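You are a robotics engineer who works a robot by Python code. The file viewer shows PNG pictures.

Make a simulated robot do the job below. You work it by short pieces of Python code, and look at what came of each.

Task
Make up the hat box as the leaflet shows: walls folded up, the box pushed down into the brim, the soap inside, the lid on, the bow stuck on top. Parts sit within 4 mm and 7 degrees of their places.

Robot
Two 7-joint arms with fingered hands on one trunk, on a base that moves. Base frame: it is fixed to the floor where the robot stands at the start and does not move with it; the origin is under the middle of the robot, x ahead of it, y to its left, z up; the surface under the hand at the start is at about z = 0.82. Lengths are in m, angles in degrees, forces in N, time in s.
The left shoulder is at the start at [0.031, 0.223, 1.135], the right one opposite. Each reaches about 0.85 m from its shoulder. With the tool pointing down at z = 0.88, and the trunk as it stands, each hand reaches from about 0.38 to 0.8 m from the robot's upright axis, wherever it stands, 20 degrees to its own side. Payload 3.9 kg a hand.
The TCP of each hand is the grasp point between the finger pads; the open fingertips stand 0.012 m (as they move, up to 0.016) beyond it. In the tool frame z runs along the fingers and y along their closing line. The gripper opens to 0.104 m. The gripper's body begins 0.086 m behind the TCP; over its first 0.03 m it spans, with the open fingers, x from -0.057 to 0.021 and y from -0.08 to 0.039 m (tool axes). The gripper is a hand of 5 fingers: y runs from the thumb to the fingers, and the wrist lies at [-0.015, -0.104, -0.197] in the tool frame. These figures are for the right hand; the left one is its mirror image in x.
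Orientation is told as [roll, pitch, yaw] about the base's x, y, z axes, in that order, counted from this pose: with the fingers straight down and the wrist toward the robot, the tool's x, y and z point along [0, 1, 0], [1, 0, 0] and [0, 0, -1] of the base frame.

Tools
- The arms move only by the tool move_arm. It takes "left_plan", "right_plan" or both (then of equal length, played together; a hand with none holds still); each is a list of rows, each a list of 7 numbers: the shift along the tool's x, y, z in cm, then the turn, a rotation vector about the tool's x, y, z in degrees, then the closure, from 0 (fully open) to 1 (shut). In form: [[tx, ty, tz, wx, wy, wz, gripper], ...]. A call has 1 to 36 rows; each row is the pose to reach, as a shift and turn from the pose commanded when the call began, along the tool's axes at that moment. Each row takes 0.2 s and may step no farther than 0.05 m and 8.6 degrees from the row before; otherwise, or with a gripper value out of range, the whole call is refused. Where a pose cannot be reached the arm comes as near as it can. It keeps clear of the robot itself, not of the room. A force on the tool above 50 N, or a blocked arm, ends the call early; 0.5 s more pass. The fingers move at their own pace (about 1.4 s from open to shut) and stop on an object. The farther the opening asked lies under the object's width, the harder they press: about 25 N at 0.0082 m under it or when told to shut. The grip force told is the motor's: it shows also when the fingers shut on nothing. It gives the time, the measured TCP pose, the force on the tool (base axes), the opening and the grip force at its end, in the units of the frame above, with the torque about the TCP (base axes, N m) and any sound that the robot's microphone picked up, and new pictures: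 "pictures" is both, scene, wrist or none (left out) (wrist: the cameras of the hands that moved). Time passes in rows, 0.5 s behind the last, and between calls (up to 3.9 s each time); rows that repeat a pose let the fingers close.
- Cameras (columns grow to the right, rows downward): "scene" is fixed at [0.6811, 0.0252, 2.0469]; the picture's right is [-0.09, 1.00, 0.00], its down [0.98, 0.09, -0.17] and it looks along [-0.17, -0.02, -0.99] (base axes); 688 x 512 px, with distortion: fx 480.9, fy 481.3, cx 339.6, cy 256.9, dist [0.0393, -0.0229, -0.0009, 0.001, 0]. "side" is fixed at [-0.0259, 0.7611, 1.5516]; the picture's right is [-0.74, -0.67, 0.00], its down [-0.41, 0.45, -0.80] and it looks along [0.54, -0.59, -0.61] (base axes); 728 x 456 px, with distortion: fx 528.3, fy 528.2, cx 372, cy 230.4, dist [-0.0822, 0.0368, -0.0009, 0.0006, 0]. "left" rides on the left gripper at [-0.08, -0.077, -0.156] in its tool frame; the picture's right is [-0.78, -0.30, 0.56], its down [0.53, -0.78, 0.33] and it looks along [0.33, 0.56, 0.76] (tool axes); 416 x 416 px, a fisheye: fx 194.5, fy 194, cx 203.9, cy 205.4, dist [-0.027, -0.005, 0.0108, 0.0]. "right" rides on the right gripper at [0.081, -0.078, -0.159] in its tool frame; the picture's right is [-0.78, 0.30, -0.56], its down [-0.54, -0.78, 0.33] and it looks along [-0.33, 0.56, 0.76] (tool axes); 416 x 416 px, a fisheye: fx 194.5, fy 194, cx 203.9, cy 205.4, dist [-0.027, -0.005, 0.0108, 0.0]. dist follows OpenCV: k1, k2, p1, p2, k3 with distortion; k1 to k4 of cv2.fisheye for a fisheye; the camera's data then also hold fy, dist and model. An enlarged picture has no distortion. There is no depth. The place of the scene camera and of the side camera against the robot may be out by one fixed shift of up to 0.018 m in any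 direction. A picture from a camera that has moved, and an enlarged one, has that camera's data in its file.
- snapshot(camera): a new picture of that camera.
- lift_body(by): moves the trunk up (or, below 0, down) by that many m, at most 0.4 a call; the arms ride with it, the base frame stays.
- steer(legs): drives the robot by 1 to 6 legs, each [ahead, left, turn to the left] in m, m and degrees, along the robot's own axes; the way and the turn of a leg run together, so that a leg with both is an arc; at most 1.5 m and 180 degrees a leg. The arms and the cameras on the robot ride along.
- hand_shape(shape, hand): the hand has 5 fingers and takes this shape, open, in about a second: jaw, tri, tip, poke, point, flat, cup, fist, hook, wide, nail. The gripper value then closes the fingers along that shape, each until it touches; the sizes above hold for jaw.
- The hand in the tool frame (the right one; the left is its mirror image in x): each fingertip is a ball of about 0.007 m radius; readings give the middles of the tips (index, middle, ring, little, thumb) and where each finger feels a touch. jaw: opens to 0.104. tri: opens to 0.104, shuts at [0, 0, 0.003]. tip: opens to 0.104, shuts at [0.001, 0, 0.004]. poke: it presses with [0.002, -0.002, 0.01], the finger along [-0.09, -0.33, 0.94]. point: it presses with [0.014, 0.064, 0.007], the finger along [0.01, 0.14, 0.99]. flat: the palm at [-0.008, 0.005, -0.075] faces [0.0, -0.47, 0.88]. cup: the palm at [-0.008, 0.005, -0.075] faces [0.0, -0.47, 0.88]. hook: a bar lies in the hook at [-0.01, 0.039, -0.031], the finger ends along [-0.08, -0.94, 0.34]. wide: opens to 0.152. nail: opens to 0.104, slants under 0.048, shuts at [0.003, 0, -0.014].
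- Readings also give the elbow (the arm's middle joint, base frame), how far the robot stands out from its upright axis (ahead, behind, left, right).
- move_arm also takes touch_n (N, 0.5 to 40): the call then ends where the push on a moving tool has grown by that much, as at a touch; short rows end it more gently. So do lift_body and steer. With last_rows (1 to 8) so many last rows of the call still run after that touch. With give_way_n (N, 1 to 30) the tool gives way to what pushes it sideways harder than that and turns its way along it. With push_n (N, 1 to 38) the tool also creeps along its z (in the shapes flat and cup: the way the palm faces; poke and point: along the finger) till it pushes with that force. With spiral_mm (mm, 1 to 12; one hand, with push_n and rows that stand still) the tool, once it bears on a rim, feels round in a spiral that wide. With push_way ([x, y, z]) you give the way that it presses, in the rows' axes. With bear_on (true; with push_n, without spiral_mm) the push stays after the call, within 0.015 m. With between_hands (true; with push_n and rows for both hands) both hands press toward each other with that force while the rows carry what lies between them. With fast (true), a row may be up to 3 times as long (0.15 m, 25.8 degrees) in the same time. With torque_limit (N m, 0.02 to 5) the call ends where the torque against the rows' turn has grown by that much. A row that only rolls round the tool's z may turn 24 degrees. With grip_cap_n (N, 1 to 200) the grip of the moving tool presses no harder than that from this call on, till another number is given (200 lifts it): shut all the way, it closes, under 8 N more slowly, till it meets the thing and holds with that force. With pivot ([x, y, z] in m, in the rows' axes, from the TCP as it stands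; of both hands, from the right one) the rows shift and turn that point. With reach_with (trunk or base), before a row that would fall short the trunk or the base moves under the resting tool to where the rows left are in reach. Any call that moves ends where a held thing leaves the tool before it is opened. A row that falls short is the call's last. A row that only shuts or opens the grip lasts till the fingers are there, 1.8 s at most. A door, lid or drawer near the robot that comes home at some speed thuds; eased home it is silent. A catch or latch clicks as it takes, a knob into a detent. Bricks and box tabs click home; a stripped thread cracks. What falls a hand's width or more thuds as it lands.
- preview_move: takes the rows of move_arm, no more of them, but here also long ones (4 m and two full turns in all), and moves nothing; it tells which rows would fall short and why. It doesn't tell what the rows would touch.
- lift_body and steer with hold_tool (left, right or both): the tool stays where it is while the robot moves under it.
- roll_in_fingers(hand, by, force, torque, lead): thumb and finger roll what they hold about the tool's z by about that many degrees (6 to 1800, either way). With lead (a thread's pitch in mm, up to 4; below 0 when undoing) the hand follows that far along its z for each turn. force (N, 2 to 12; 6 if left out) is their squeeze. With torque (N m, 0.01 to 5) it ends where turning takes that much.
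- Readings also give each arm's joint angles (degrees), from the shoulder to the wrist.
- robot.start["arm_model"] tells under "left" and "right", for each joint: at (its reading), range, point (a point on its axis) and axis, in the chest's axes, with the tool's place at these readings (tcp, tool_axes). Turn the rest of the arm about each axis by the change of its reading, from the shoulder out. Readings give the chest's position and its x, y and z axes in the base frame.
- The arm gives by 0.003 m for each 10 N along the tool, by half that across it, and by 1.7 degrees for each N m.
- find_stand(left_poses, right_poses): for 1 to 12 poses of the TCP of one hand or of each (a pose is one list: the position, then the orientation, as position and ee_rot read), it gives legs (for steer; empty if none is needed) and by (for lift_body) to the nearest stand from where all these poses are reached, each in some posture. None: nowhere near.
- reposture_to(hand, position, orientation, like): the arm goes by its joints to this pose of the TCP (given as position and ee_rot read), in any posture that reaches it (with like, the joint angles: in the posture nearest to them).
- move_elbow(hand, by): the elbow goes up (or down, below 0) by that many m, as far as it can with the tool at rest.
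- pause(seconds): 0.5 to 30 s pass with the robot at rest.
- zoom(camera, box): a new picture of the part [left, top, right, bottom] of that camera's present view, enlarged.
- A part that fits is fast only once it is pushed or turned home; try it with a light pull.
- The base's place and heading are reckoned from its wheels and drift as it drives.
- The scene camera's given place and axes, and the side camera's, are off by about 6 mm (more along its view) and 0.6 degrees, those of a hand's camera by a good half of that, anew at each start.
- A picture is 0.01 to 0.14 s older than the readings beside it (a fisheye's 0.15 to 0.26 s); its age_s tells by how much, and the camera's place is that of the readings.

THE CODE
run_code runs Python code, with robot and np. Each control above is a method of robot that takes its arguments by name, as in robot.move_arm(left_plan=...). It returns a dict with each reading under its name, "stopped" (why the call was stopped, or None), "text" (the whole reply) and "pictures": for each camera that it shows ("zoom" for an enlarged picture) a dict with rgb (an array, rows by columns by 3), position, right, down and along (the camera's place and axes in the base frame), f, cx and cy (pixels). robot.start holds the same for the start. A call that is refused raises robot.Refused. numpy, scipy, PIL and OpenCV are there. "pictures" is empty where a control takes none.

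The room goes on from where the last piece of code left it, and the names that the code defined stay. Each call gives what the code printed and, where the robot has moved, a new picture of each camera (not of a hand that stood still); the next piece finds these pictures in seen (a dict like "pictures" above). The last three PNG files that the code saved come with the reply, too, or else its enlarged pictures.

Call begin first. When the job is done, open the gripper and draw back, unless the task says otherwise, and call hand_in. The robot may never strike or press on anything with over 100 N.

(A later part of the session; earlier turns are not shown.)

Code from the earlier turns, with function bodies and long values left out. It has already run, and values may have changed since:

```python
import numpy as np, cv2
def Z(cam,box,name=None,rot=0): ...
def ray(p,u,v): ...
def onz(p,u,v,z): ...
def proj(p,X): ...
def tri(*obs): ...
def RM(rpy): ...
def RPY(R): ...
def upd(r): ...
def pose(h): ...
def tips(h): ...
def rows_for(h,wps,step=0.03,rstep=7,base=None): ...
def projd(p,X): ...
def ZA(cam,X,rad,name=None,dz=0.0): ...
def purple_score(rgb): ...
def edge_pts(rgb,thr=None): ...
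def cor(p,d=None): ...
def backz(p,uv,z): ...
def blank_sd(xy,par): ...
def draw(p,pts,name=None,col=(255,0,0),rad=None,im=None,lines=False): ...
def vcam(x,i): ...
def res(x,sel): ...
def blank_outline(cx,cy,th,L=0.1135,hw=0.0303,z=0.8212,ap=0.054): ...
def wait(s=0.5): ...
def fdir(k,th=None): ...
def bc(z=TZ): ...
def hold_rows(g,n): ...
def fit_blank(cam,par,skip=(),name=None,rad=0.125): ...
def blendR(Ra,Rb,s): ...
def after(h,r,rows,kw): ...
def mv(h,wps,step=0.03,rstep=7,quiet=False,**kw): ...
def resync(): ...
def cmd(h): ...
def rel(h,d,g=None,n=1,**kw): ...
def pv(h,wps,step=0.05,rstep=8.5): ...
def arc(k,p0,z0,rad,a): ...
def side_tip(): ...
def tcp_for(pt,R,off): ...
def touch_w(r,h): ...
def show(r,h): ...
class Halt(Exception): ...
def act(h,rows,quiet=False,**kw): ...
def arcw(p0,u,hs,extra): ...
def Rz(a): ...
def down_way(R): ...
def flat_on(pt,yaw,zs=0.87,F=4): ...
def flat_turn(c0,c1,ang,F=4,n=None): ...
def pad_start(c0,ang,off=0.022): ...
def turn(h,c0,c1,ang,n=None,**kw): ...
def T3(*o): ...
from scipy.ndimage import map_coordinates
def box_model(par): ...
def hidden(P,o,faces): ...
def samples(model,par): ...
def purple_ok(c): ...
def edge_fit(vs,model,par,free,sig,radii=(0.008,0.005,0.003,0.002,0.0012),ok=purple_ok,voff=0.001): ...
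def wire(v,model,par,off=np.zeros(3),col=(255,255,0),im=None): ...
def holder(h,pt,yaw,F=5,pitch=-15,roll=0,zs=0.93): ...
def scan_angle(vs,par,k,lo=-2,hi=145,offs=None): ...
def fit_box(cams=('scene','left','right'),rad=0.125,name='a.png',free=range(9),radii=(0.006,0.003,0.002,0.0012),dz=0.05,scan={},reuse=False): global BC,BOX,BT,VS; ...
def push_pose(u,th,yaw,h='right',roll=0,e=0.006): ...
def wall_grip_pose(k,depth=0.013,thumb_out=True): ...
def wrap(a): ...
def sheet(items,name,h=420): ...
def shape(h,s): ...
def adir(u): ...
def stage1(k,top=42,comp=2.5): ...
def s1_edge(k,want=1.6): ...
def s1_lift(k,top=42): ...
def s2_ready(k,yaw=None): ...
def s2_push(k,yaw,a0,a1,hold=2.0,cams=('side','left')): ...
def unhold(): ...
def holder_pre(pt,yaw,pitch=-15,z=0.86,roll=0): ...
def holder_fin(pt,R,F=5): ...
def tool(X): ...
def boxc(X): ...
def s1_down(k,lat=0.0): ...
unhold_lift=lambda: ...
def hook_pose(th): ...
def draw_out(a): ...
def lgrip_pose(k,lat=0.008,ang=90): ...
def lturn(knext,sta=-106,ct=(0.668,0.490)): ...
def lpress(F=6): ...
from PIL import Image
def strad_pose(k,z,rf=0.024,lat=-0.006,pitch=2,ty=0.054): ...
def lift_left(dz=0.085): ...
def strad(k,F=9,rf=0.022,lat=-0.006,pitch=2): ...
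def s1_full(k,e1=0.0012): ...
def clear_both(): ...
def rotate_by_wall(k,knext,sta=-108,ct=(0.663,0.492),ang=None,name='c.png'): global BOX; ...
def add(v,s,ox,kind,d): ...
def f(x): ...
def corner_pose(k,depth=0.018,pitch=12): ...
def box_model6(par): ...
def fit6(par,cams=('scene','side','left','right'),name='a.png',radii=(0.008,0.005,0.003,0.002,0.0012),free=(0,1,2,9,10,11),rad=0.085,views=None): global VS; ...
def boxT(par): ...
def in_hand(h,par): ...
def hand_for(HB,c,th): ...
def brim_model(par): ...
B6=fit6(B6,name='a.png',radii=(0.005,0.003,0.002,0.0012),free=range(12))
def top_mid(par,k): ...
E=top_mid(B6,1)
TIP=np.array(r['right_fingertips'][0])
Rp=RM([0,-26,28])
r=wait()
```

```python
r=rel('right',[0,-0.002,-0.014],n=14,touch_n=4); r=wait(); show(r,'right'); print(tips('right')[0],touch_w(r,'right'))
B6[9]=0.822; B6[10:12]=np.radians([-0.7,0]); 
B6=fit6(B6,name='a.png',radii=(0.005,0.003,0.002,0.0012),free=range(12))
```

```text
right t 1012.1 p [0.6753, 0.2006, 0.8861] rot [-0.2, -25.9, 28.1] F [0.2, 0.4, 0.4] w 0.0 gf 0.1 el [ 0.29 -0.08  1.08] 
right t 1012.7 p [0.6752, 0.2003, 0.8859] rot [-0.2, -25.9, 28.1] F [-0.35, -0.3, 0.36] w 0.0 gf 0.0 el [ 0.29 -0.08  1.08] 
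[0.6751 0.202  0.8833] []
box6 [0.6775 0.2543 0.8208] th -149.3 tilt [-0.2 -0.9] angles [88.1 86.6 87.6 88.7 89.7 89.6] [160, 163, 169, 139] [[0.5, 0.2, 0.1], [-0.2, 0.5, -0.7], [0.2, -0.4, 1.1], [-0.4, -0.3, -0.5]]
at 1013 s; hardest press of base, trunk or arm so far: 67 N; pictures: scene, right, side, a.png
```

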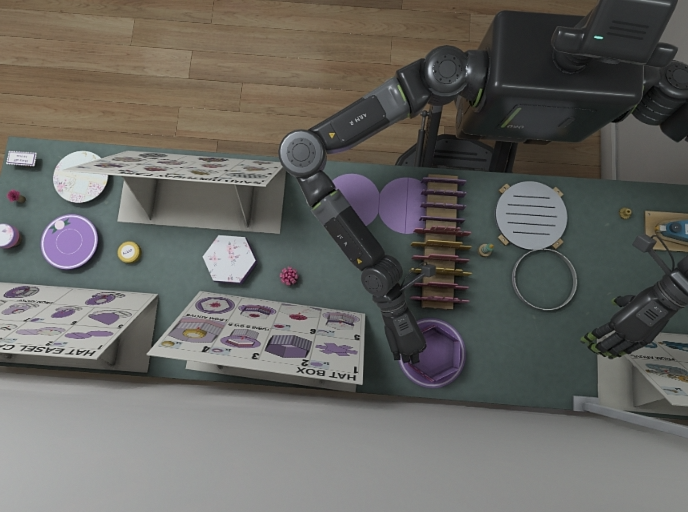

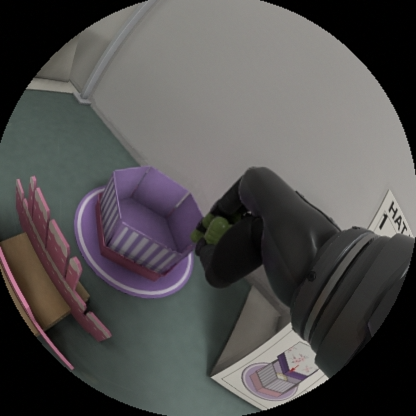

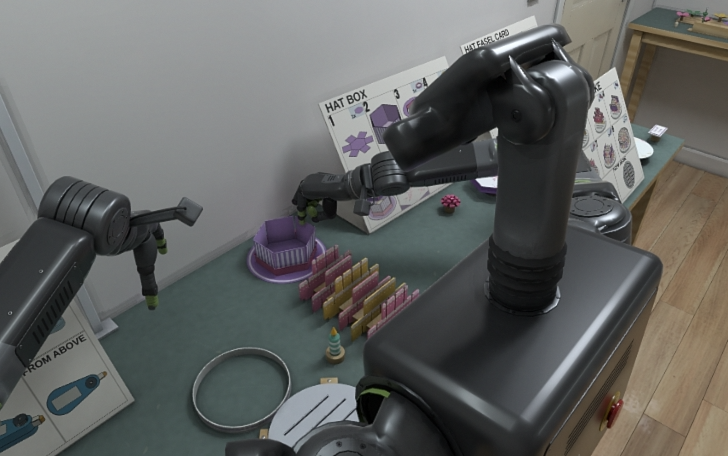

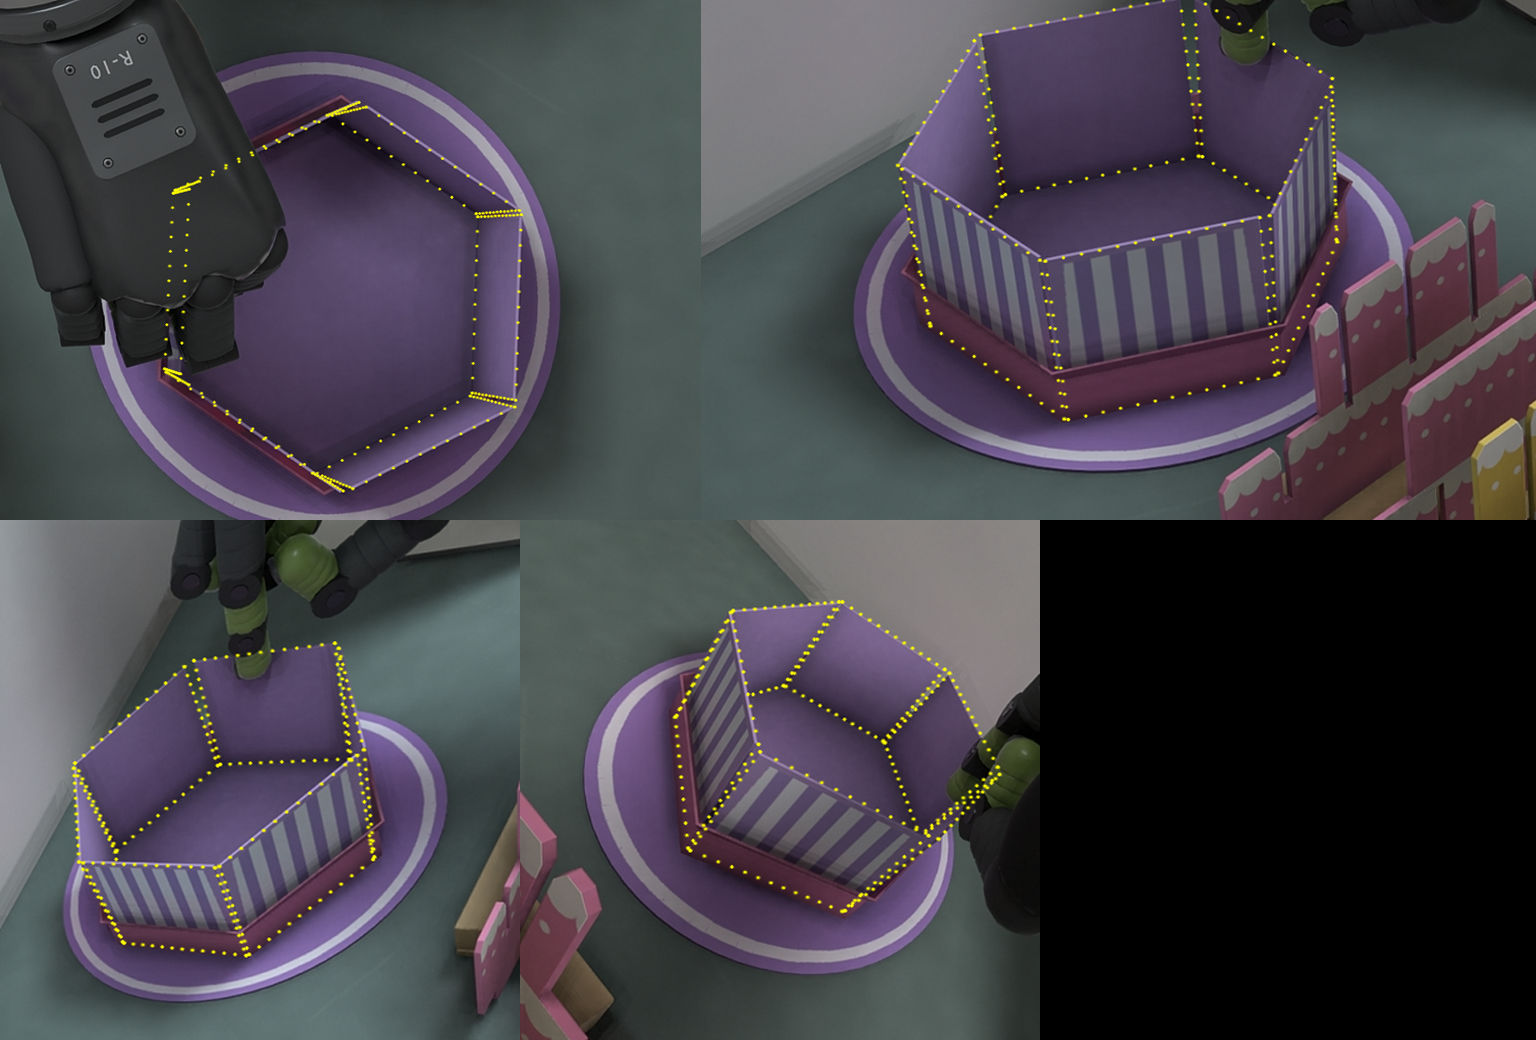

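```python
rel('right',[0,0.002,0.02],n=5,quiet=True)
mv('right',[(cmd('right')+[0,0.01,0.05],None,None),([0.60,0.30,1.0],[0,-5,50],None)],quiet=True); wait(1)
B6[3:9]=np.radians([88,89.5,88,89,89,89]); B6[10:12]=0
B6=fit6(B6,name='a.png',radii=(0.005,0.003,0.002,0.0012),free=range(12))
sheet([ZA('side',[0.677,0.255,0.82],0.088,dz=0.06),ZA('left',[0.677,0.255,0.82],0.088,dz=0.06)],'b.png',660)
```

```text
box6 [0.677  0.2546 0.8217] th -149.2 tilt [-0.4 -0.5] angles [87.8 86.6 87.7 88.9 90.  89.5] [200, 160, 171, 124] [[0.7, -0.4, -0.1], [-0.7, 0.5, -0.9], [-0.1, -0.5, 0.7], [0.1, 0.4, 0.3]]
at 1017 s; hardest press of base, trunk or arm so far: 67 N; pictures: scene, right, side, a.png, b.png
```

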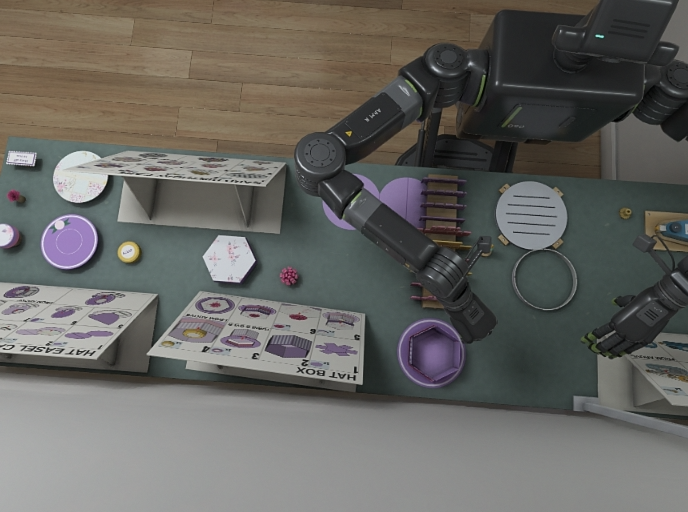

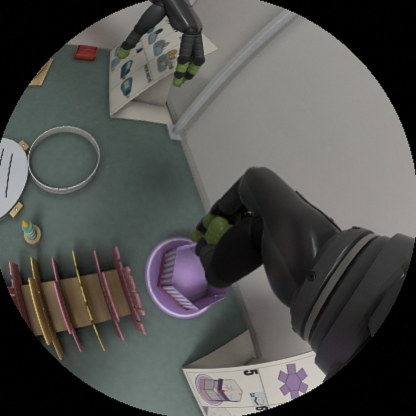

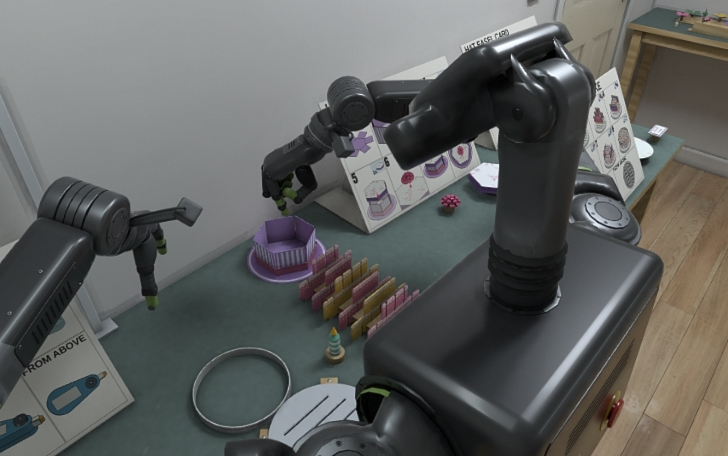

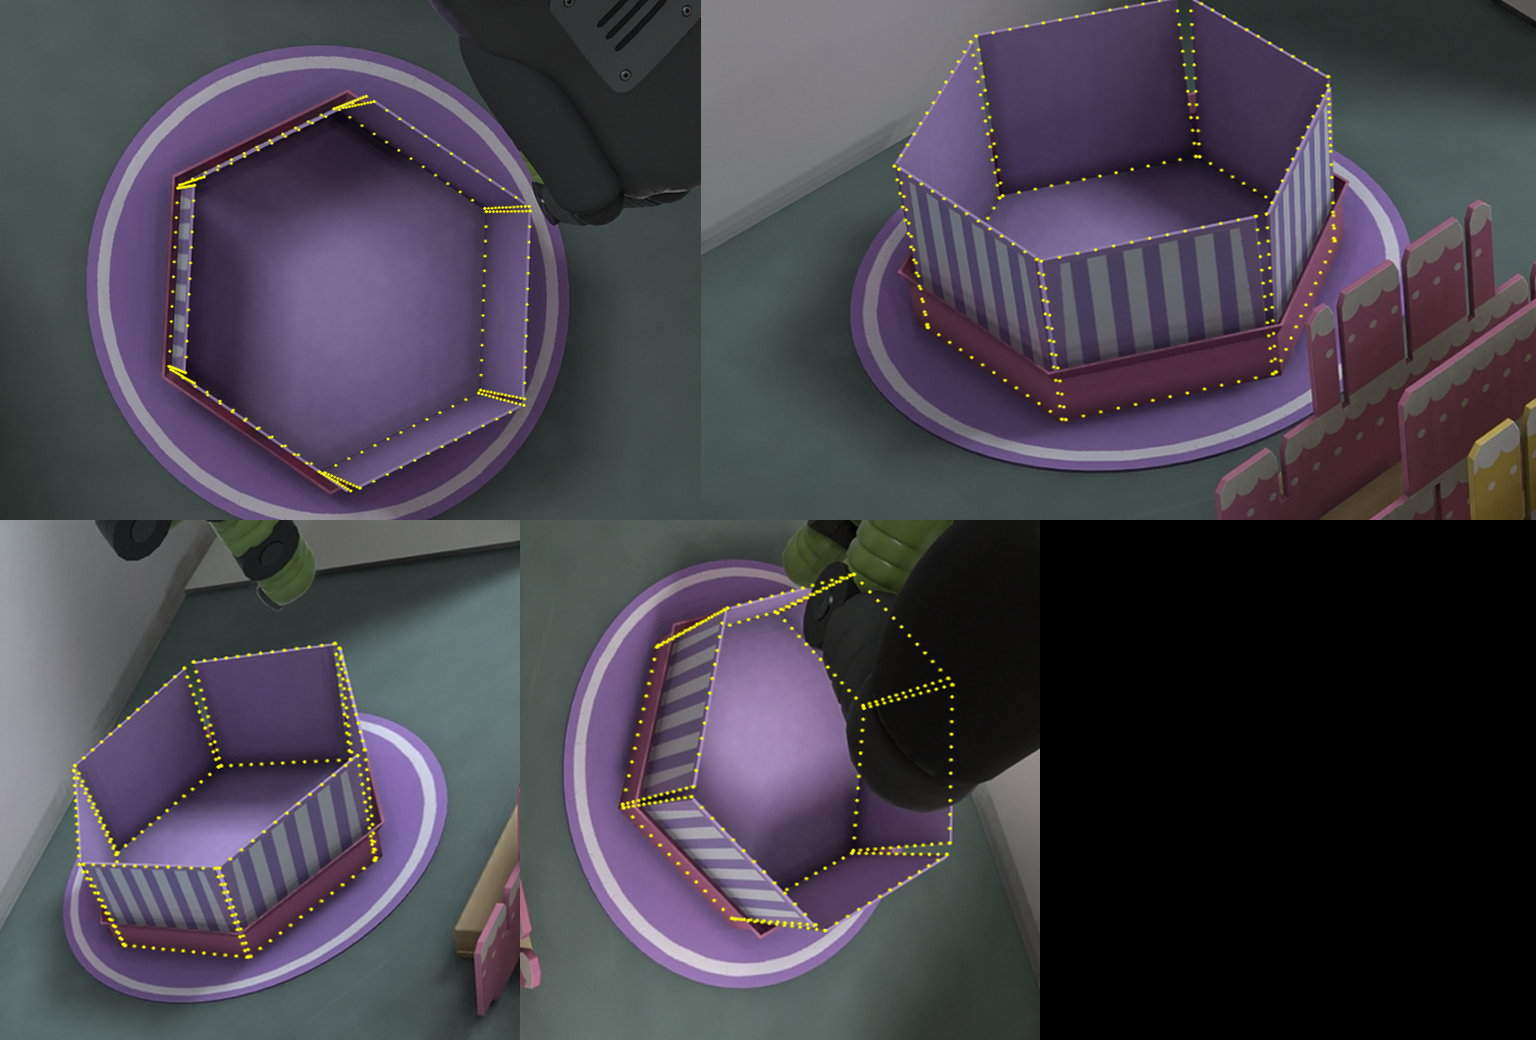

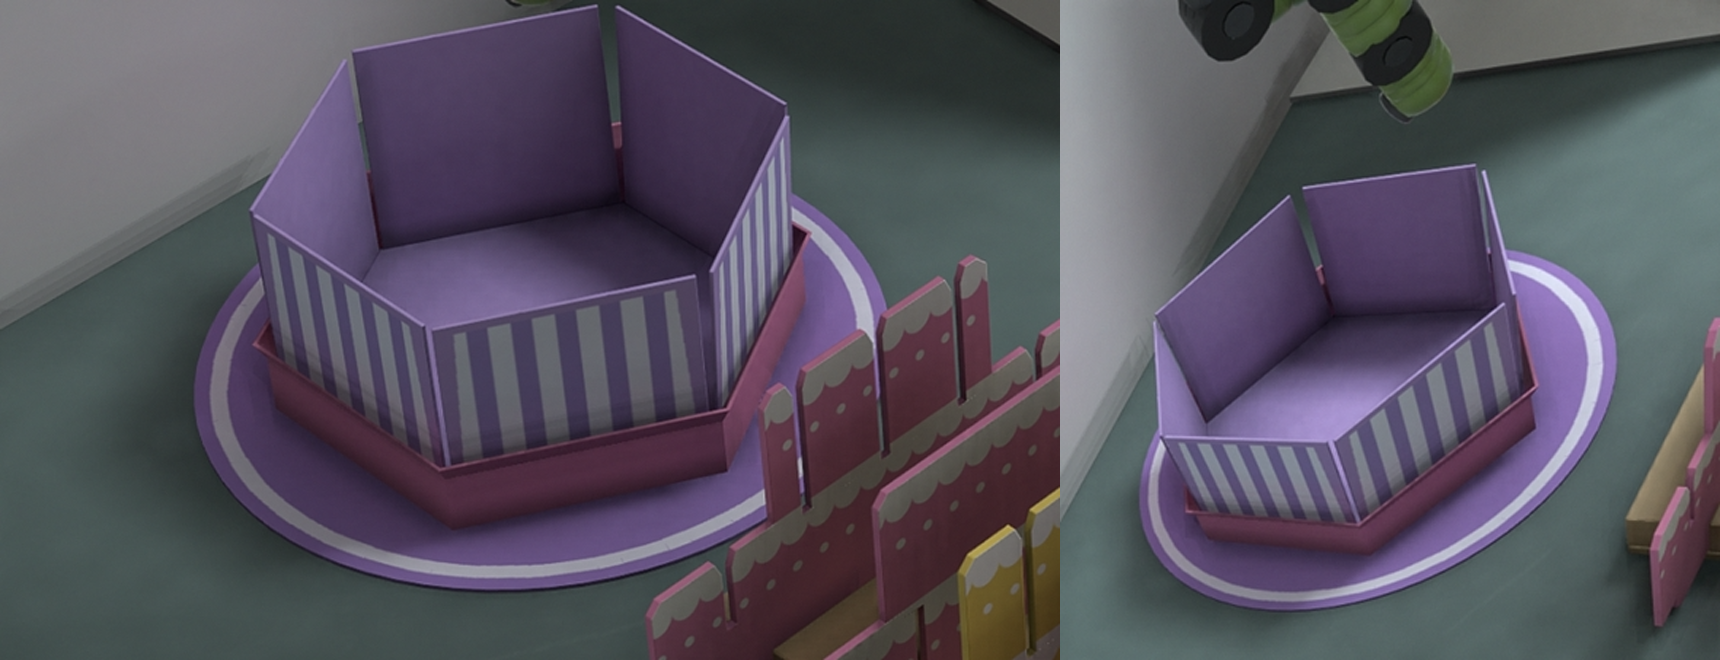

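```python
BOX=B6[:9].copy(); BC=BOX[:2].copy(); BT=BOX[2]
mv('right',[([0.52,0.10,1.08],[0,-5,30],None)],quiet=True); r=wait(); show(r,'right')
p,R=strad_pose(4,0.90,rf=0.012,lat=-0.008); print(p,RPY(R))
pv('left',[(p+[0,0.05,0.08],R,0.1),(p,R,None),(p-[0,0,0.08],R,None)])
```

```text
right t 1019.6 p [0.5206, 0.1008, 1.0811] rot [-0.1, -5.4, 30.0] F [0.0, 0.03, -0.43] w 0.0 gf 0.1 el [ 0.19 -0.13  1.15] 
[0.6572 0.3199 0.9129] [  0.       2.     -89.2282]
every row is in reach
left fingertips at the last pose, as now bent (base frame): [[0.651, 0.267, 0.825], [0.668, 0.266, 0.824], [0.684, 0.267, 0.827], [0.7, 0.266, 0.845], [0.656, 0.375, 0.83]]
at 1020 s; hardest press of base, trunk or arm so far: 67 N; pictures: scene, right, side
```

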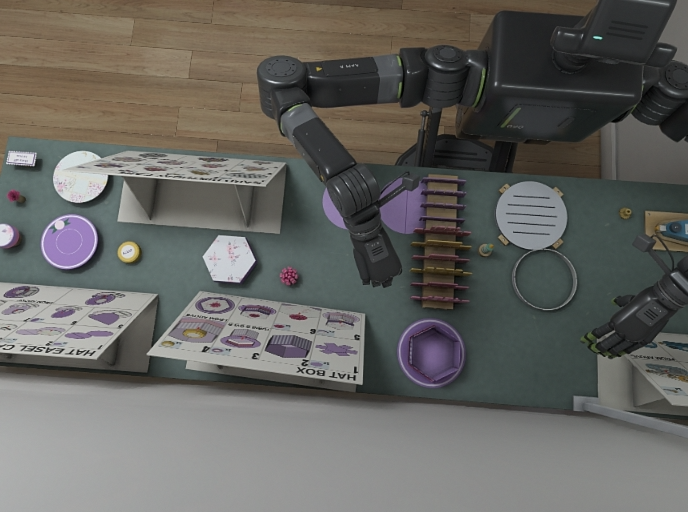

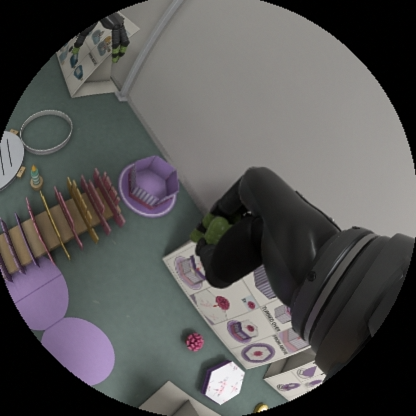

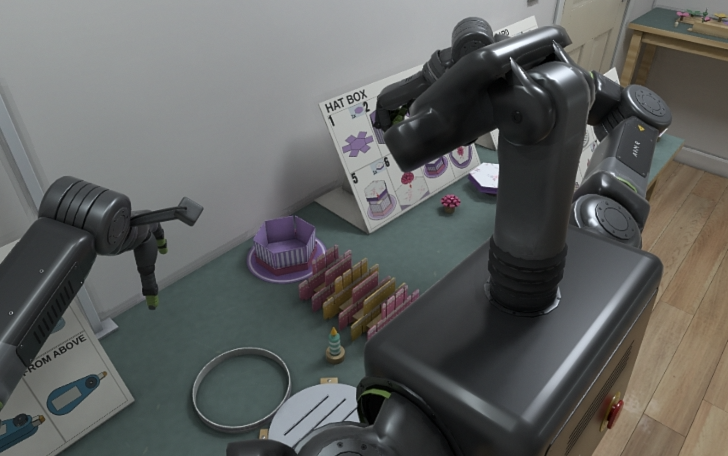

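```python
p,R=strad_pose(4,0.90,rf=0.018,lat=-0.007)
mv('left',[(p+[-0.02,0.08,0.09],R,0.1),(p+[0,0,0.04],R,None)],quiet=True); r=wait(); show(r,'left')
strad(4,F=11,rf=0.018,lat=-0.007)
r=wait(1); print([l for l in r['text'].split('\n') if not l.split(':')[0] in r], touch_w(r,'left'))
B6=fit6(B6,name='a.png',radii=(0.004,0.002,0.0012),free=range(12),cams=('scene','side','right'))
```

```text
left t 1023.5 p [0.6577, 0.3259, 0.95] rot [-0.2, 2.4, -89.4] F [0.14, 0.23, 0.09] w 0.0941 gf 0.1 el [0.44 0.63 1.12] 
[None, array([0.6677, 0.2714, 0.8209]), None, None, None]
left t 1033.0 p [0.6585, 0.3243, 0.8337] rot [0.4, 0.8, -89.3] F [-0.5, 1.1, 8.73] w 0.0946 gf 0.0 el [0.43 0.61 1.05] 
    touch [None, [0.0093, 0.0559, 0.0119], None, None, None]
left t 1033.5 p [0.6585, 0.3244, 0.8334] rot [0.4, 0.9, -89.3] F [-0.66, 0.7, 10.05] w 0.094 gf 0.1 el [0.43 0.61 1.05] 
    touch [None, [0.0089, 0.0563, 0.011], None, None, None]
[] [None, array([0.6671, 0.2681, 0.8206]), None, None, None]
box6 [0.6782 0.2525 0.8211] th -150.2 tilt [-0.2 -0.8] angles [87.4 85.8 87.1 89.1 90.4 90.2] [148, 103, 97] [[0.1, 0.0, -0.1], [-0.6, -0.1, -0.5], [0.5, 0.1, 0.6]]
at 1035 s; hardest press of base, trunk or arm so far: 67 N; pictures: scene, left, side, a.png
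```

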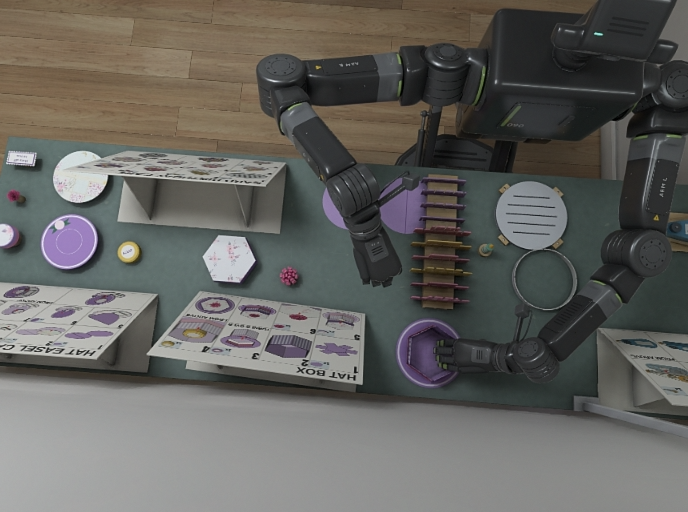

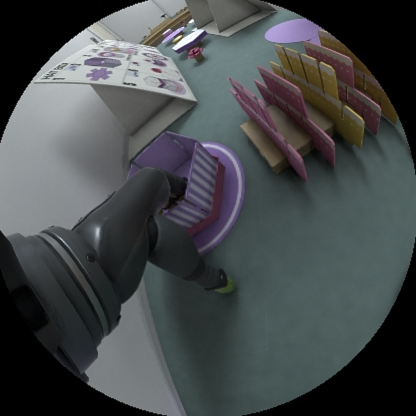

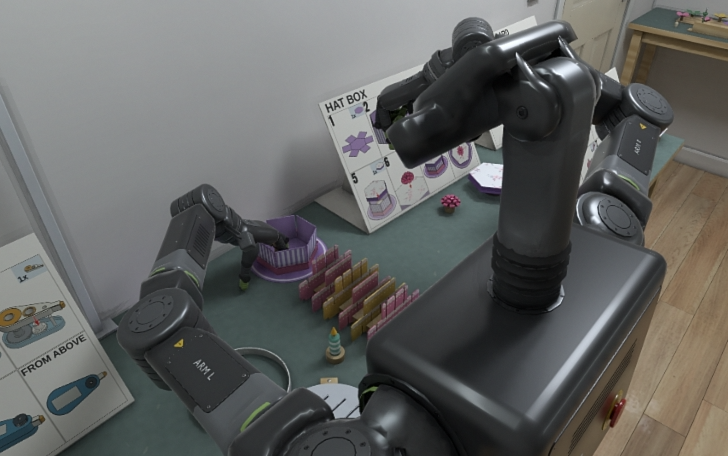

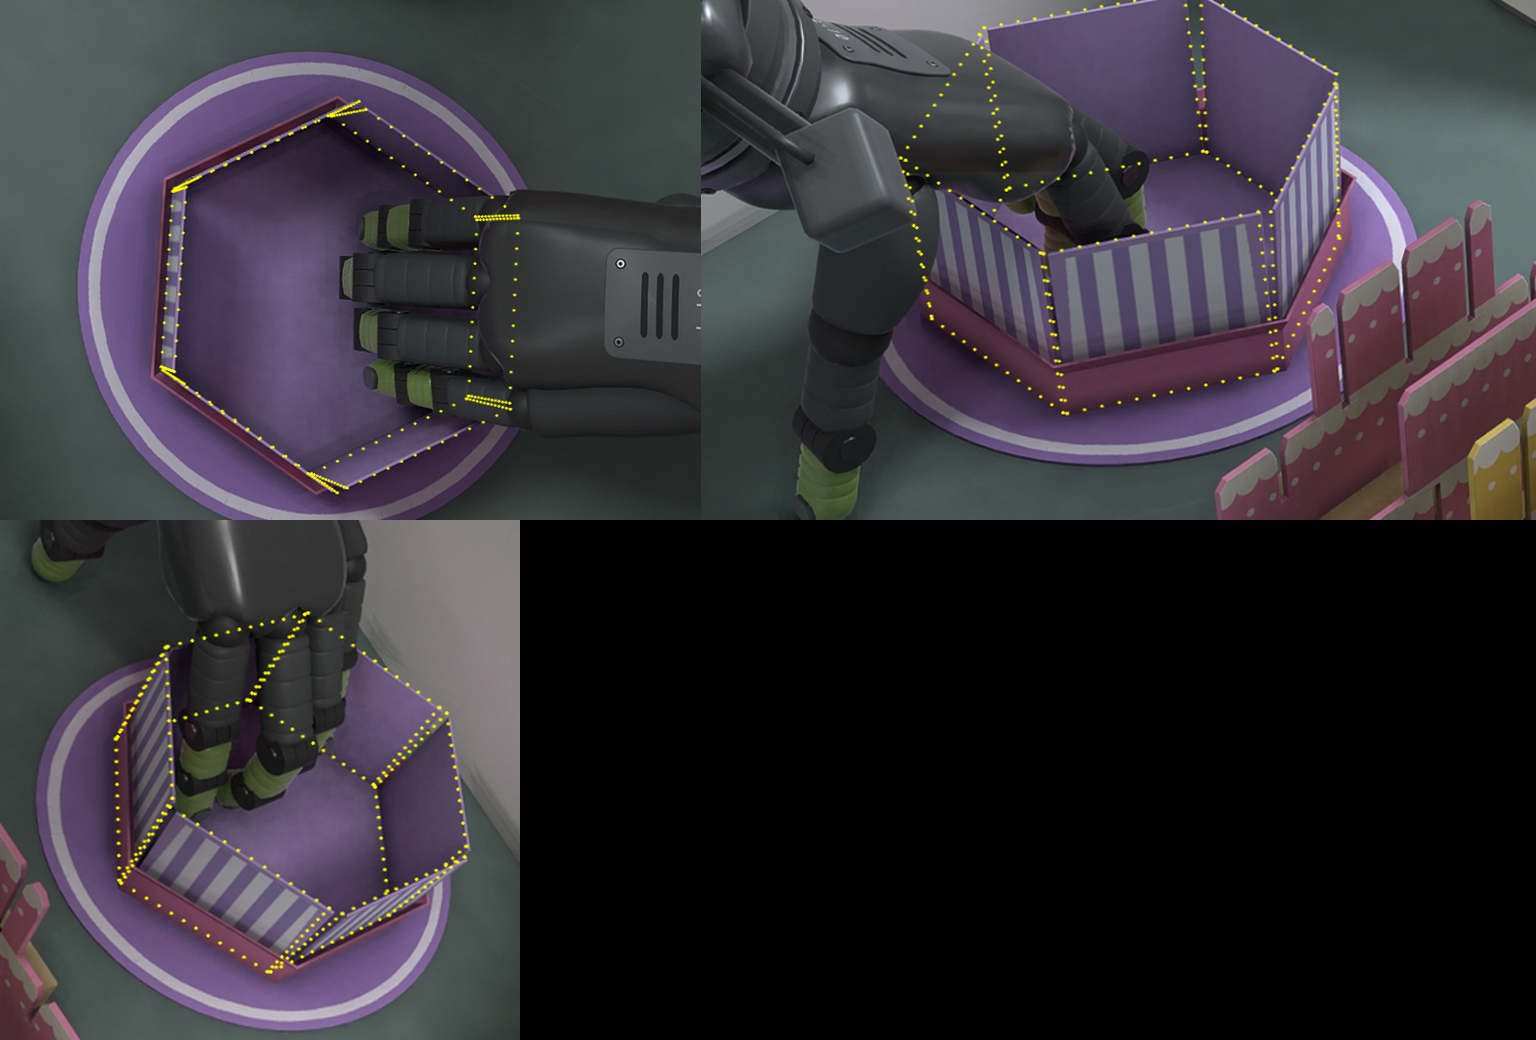

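```python
lift_left(0.10)
mv('left',[([0.62,0.42,1.02],[0,0,-60],None),([0.60,0.64,1.08],[0,-5,-30],None)],quiet=True); r=wait(1); show(r,'left')
B6=fit6(B6,name=None,radii=(0.004,0.002,0.0012),free=range(12),cams=('scene','side','right','left'))
st=robot.start['pictures']; print({k:v['rgb'].shape for k,v in st.items()})
now={c:robot.snapshot(camera=c)['pictures'][c] for c in ('scene','side')}
def crop(p,box,s=4): return cv2.resize(p['rgb'][box[1]:box[3],box[0]:box[2]],None,fx=s,fy=s,interpolation=cv2.INTER_CUBIC)
Image.fromarray(np.hstack([crop(st['scene'],(465,175,625,395)),crop(now['scene'],(465,175,625,395))])).save('a.png')
Image.fromarray(np.hstack([crop(st['side'],(150,300,360,456)),crop(now['side'],(150,300,360,456))])).save('b.png')
RG=[0.473,0.535,0.82]
sheet([ZA('side',RG,0.09,dz=0.02),ZA('left',RG,0.09,dz=0.02)],'c.png',640)
```

```text
!! SHORT left [ 0.0006 -0.0006 -0.0069]

left t 1041.3 p [0.5995, 0.6401, 1.0802] rot [0.1, -4.7, -29.8] F [0.02, 0.02, -0.09] w 0.0943 gf 0.0 el [0.29 0.91 1.16] 
box6 [0.6782 0.2519 0.8209] th -150.1 tilt [-0.4 -0.8] angles [87.9 86.6 87.6 88.8 89.6 89.3] [202, 164, 146, 176] [[-0.1, 0.1, -0.2], [-0.7, 0.0, -0.7], [1.0, -0.9, 1.0], [-0.2, 0.8, -0.1]]
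{'scene': (512, 688, 3), 'right': (416, 416, 3), 'left': (416, 416, 3), 'side': (456, 728, 3)}
at 1041 s; hardest press of base, trunk or arm so far: 67 N; pictures: scene, left, side, a.png, b.png, c.png
```

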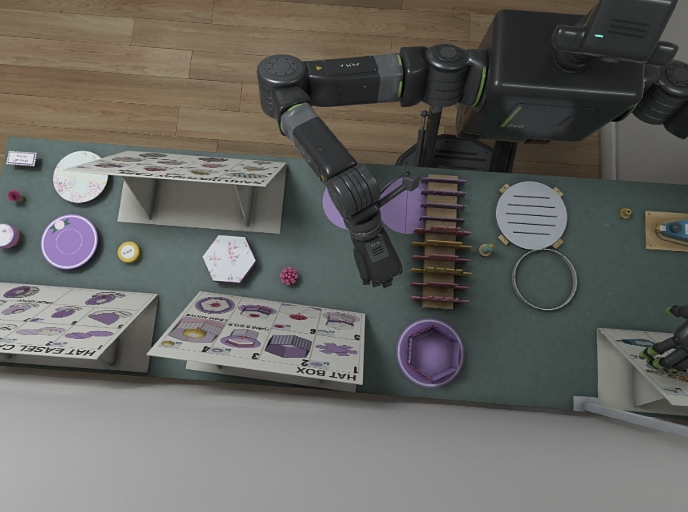

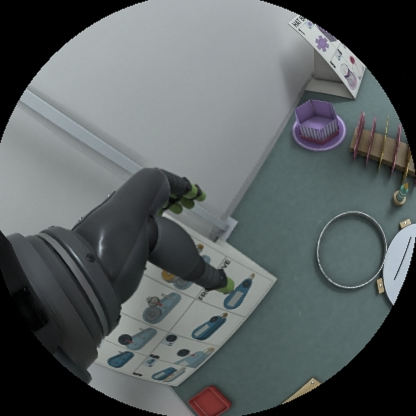

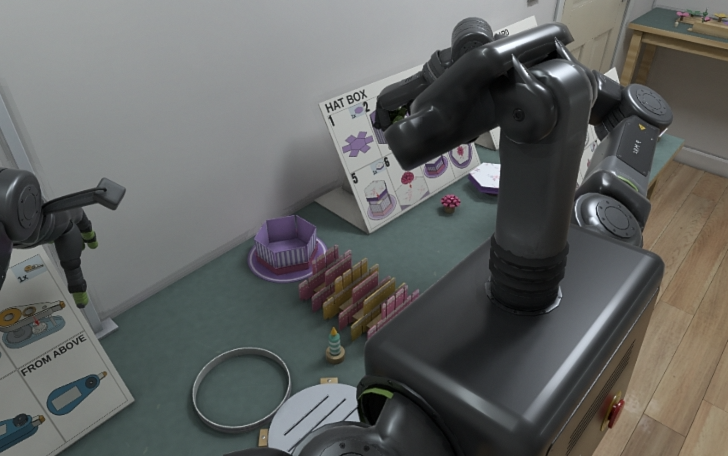

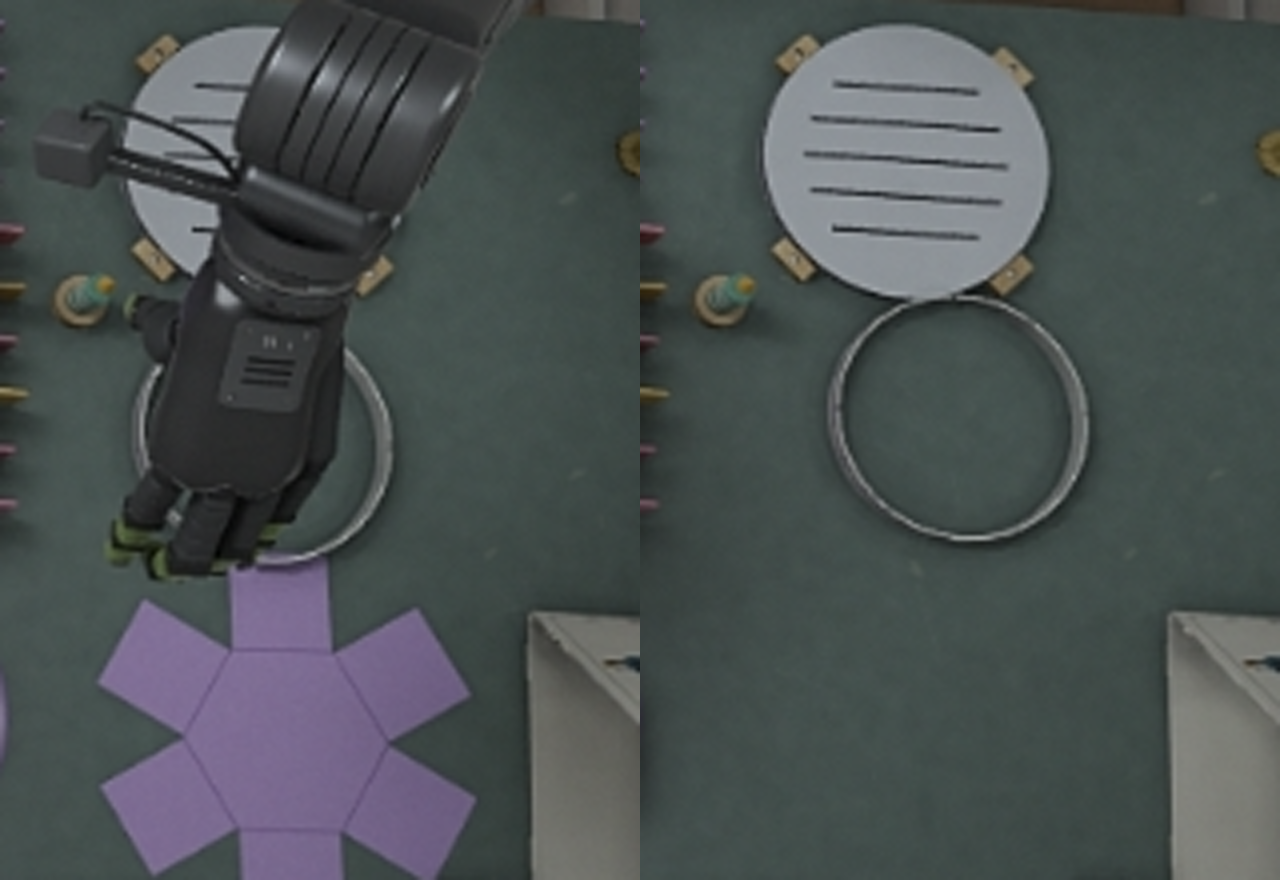

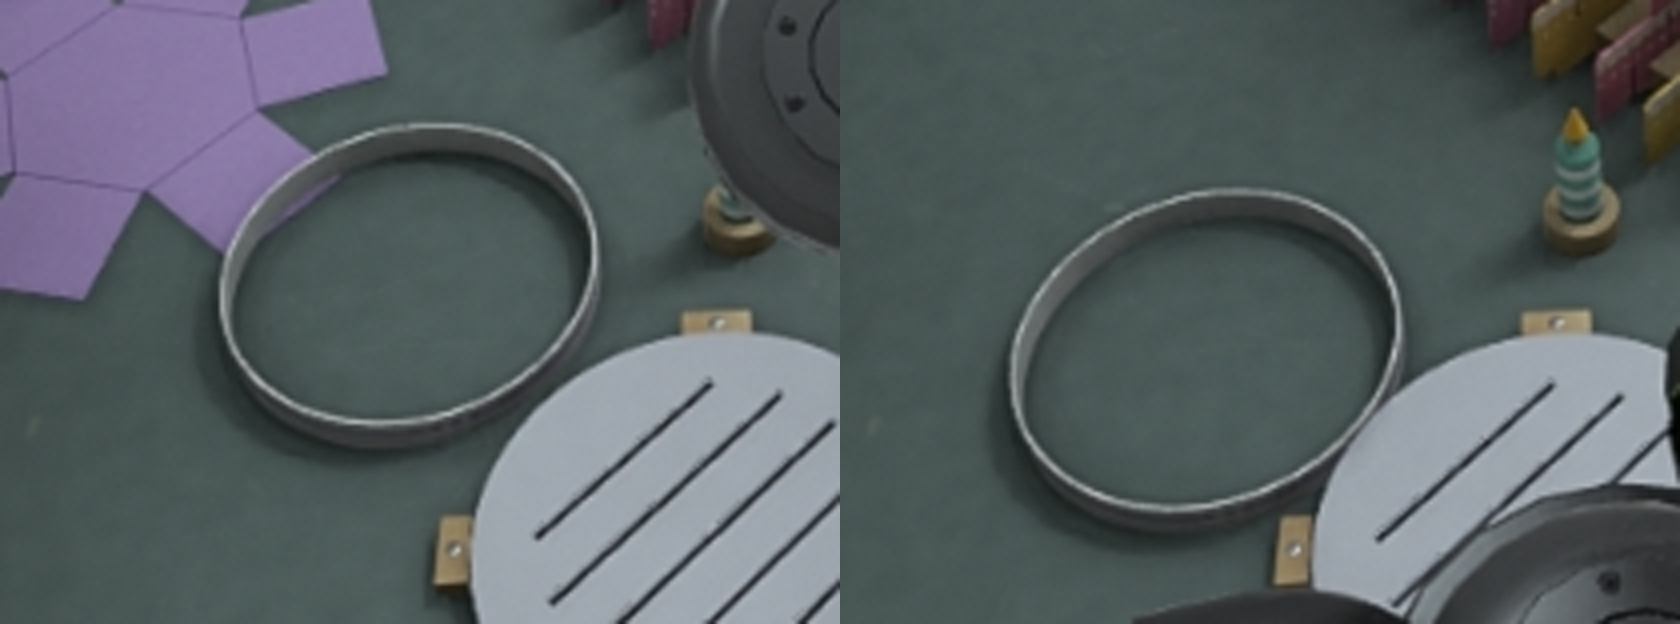

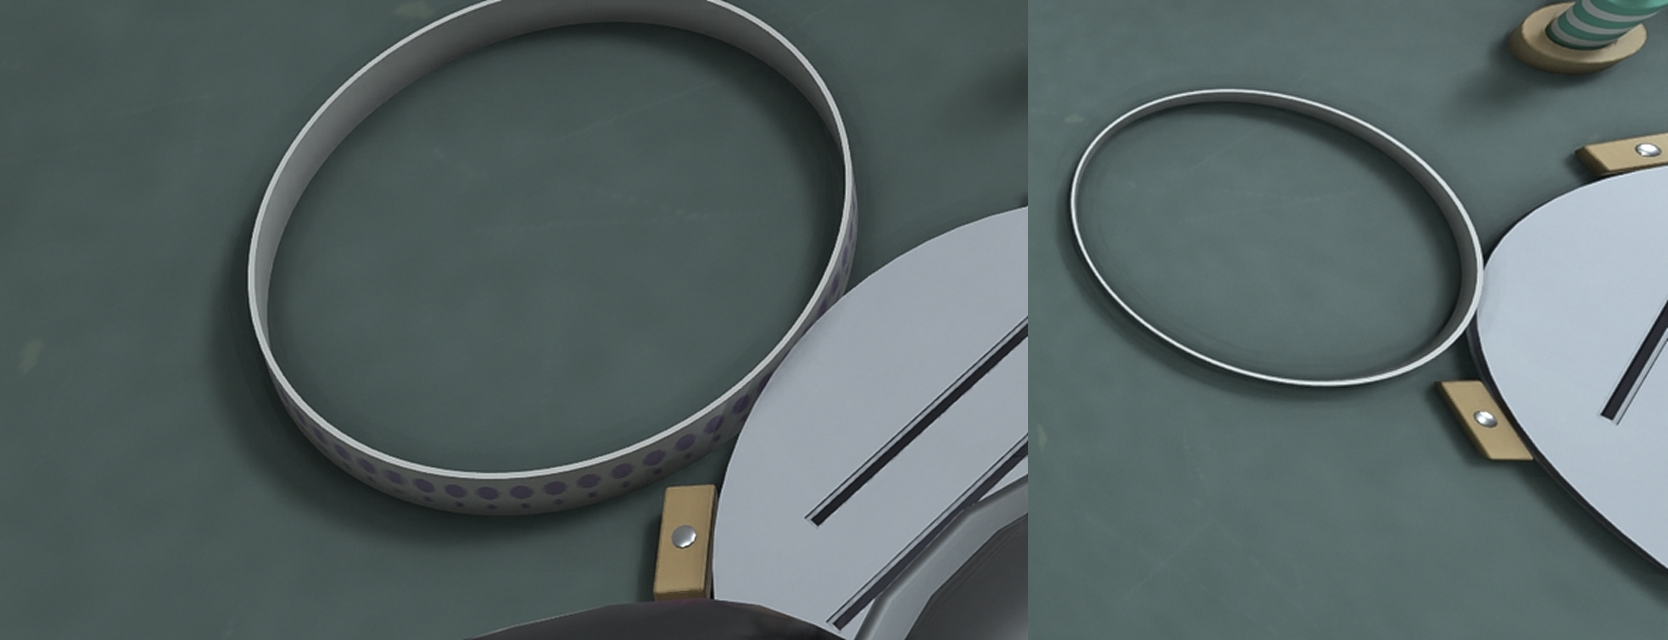

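```python
from scipy.optimize import minimize
def ring_fit(p,cam,c0,z=0.835,r0=0.079):
    q=dict(p); q['cam']=cam; q=cor(q); out=None; x=np.r_[c0,r0]
    a=np.linspace(0,2*np.pi,120,endpoint=False)
    for sg in (2.0,1.0,0.5):
        g=cv2.GaussianBlur(p['rgb'].astype(np.float32).mean(2),(0,0),sg)
        def f(x):
            uv=projd(q,np.stack([x[0]+x[2]*np.cos(a),x[1]+x[2]*np.sin(a),np.full(len(a),z)],1))
            return -np.mean(map_coordinates(g,[uv[:,1],uv[:,0]],order=1))
        x=minimize(f,x,method='Nelder-Mead',options=dict(initial_simplex=np.vstack([x,x+np.eye(3)*0.002]),xatol=1e-5)).x
    return x,f(x)
print('start side',ring_fit(st['side'],'side',[0.49,0.495]))
print('now side',ring_fit(now['side'],'side',[0.473,0.535]))
print('now scene',ring_fit(now['scene'],'scene',[0.473,0.535]))
Image.fromarray(np.hstack([cv2.resize(st['left']['rgb'],None,fx=2,fy=2,interpolation=cv2.INTER_CUBIC),cv2.resize(st['right']['rgb'],None,fx=2,fy=2,interpolation=cv2.INTER_CUBIC)])).save('a.png')
```

```text
start side (array([0.4898, 0.4879, 0.0762]), np.float32(-130.16454))
now side (array([0.4545, 0.5293, 0.0949]), np.float32(-101.999176))
now scene (array([0.3162, 0.4966, 0.    ]), np.float32(-150.04234))
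at 1041 s; hardest press of base, trunk or arm so far: 67 N; pictures: a.png
```

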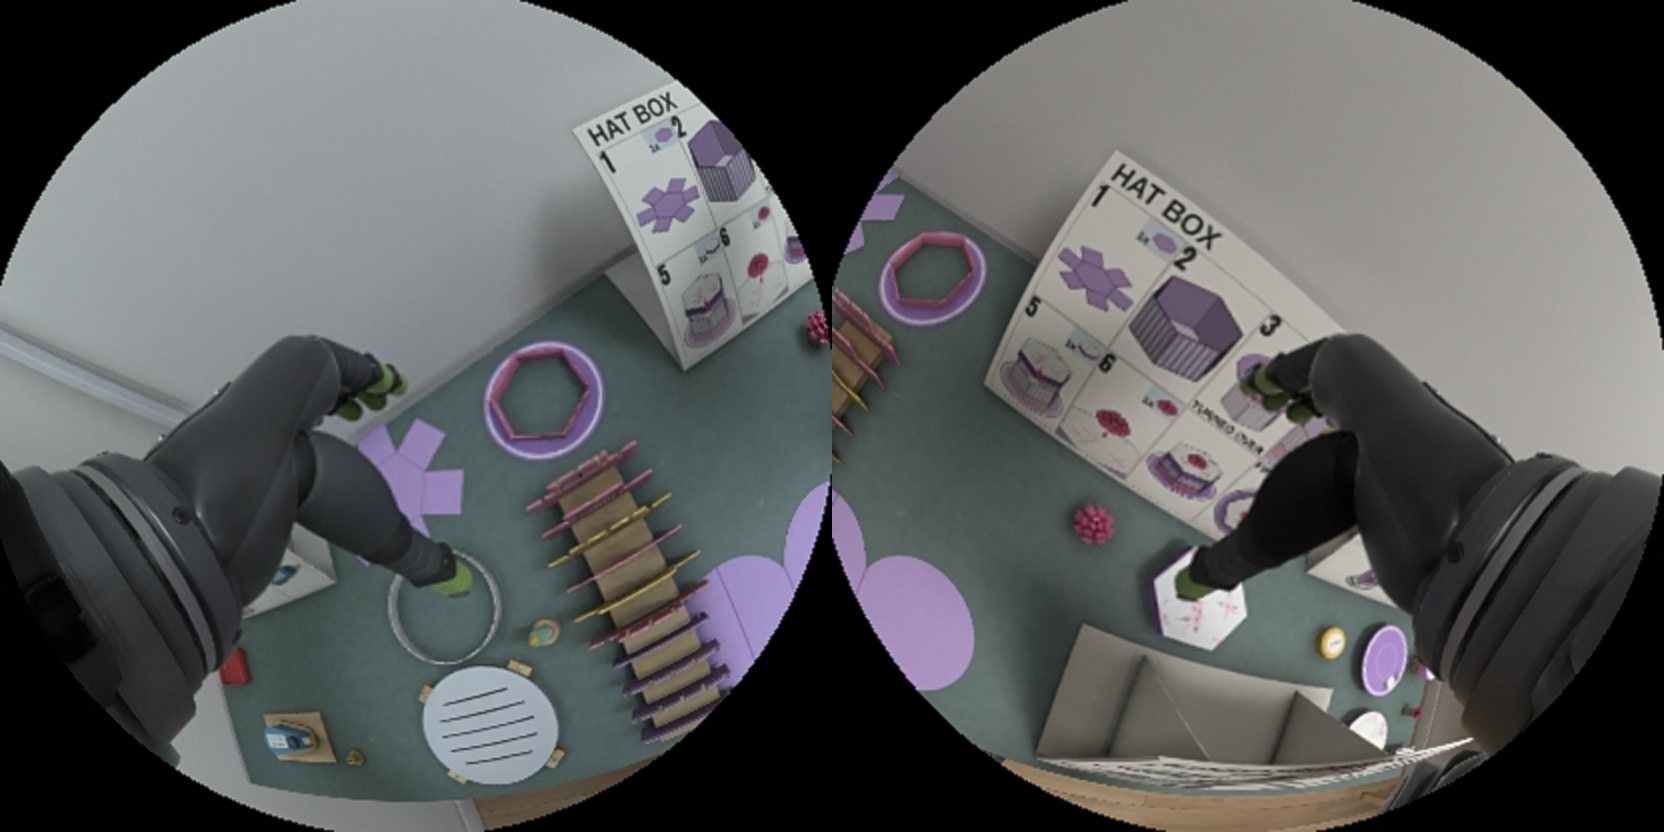

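```python
def ring_fit(p,cam,c0,z=0.835,r=0.0762):
    q=dict(p); q['cam']=cam; q=cor(q); a=np.linspace(0,2*np.pi,120,endpoint=False); im=p['rgb'].astype(np.float32).mean(2)
    g=np.clip(cv2.GaussianBlur(im,(0,0),0.6)-cv2.GaussianBlur(im,(0,0),2.5),-10,25); best=(-1e9,None)
    for dx in np.arange(-0.015,0.0151,0.0005):
        for dy in np.arange(-0.015,0.0151,0.0005):
            uv=projd(q,np.stack([c0[0]+dx+r*np.cos(a),c0[1]+dy+r*np.sin(a),np.full(len(a),z)],1)); s=np.mean(map_coordinates(g,[uv[:,1],uv[:,0]],order=1))
            if s>best[0]: best=(s,np.array(c0)+[dx,dy])
    return best
print('start side',ring_fit(st['side'],'side',[0.49,0.49]))
print('now side',ring_fit(now['side'],'side',[0.473,0.53]))
print('now scene',ring_fit(now['scene'],'scene',[0.473,0.53]))
a=Z('scene',[140,285,260,395]); b=Z('scene',[250,285,370,395])
Image.fromarray(cv2.resize(np.rot90(a['rgb'],2),None,fx=1.5,fy=1.5,interpolation=cv2.INTER_CUBIC)).save('b.png')
Image.fromarray(cv2.resize(np.rot90(b['rgb'],2),None,fx=1.5,fy=1.5,interpolation=cv2.INTER_CUBIC)).save('a.png')
```

```text
start side (np.float32(22.250616), array([0.49 , 0.488]))
now side (np.float32(23.028027), array([0.4725, 0.5225]))
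now scene (np.float32(20.059399), array([0.4715, 0.521 ]))
at 1041 s; hardest press of base, trunk or arm so far: 67 N; pictures: b.png, a.png
```

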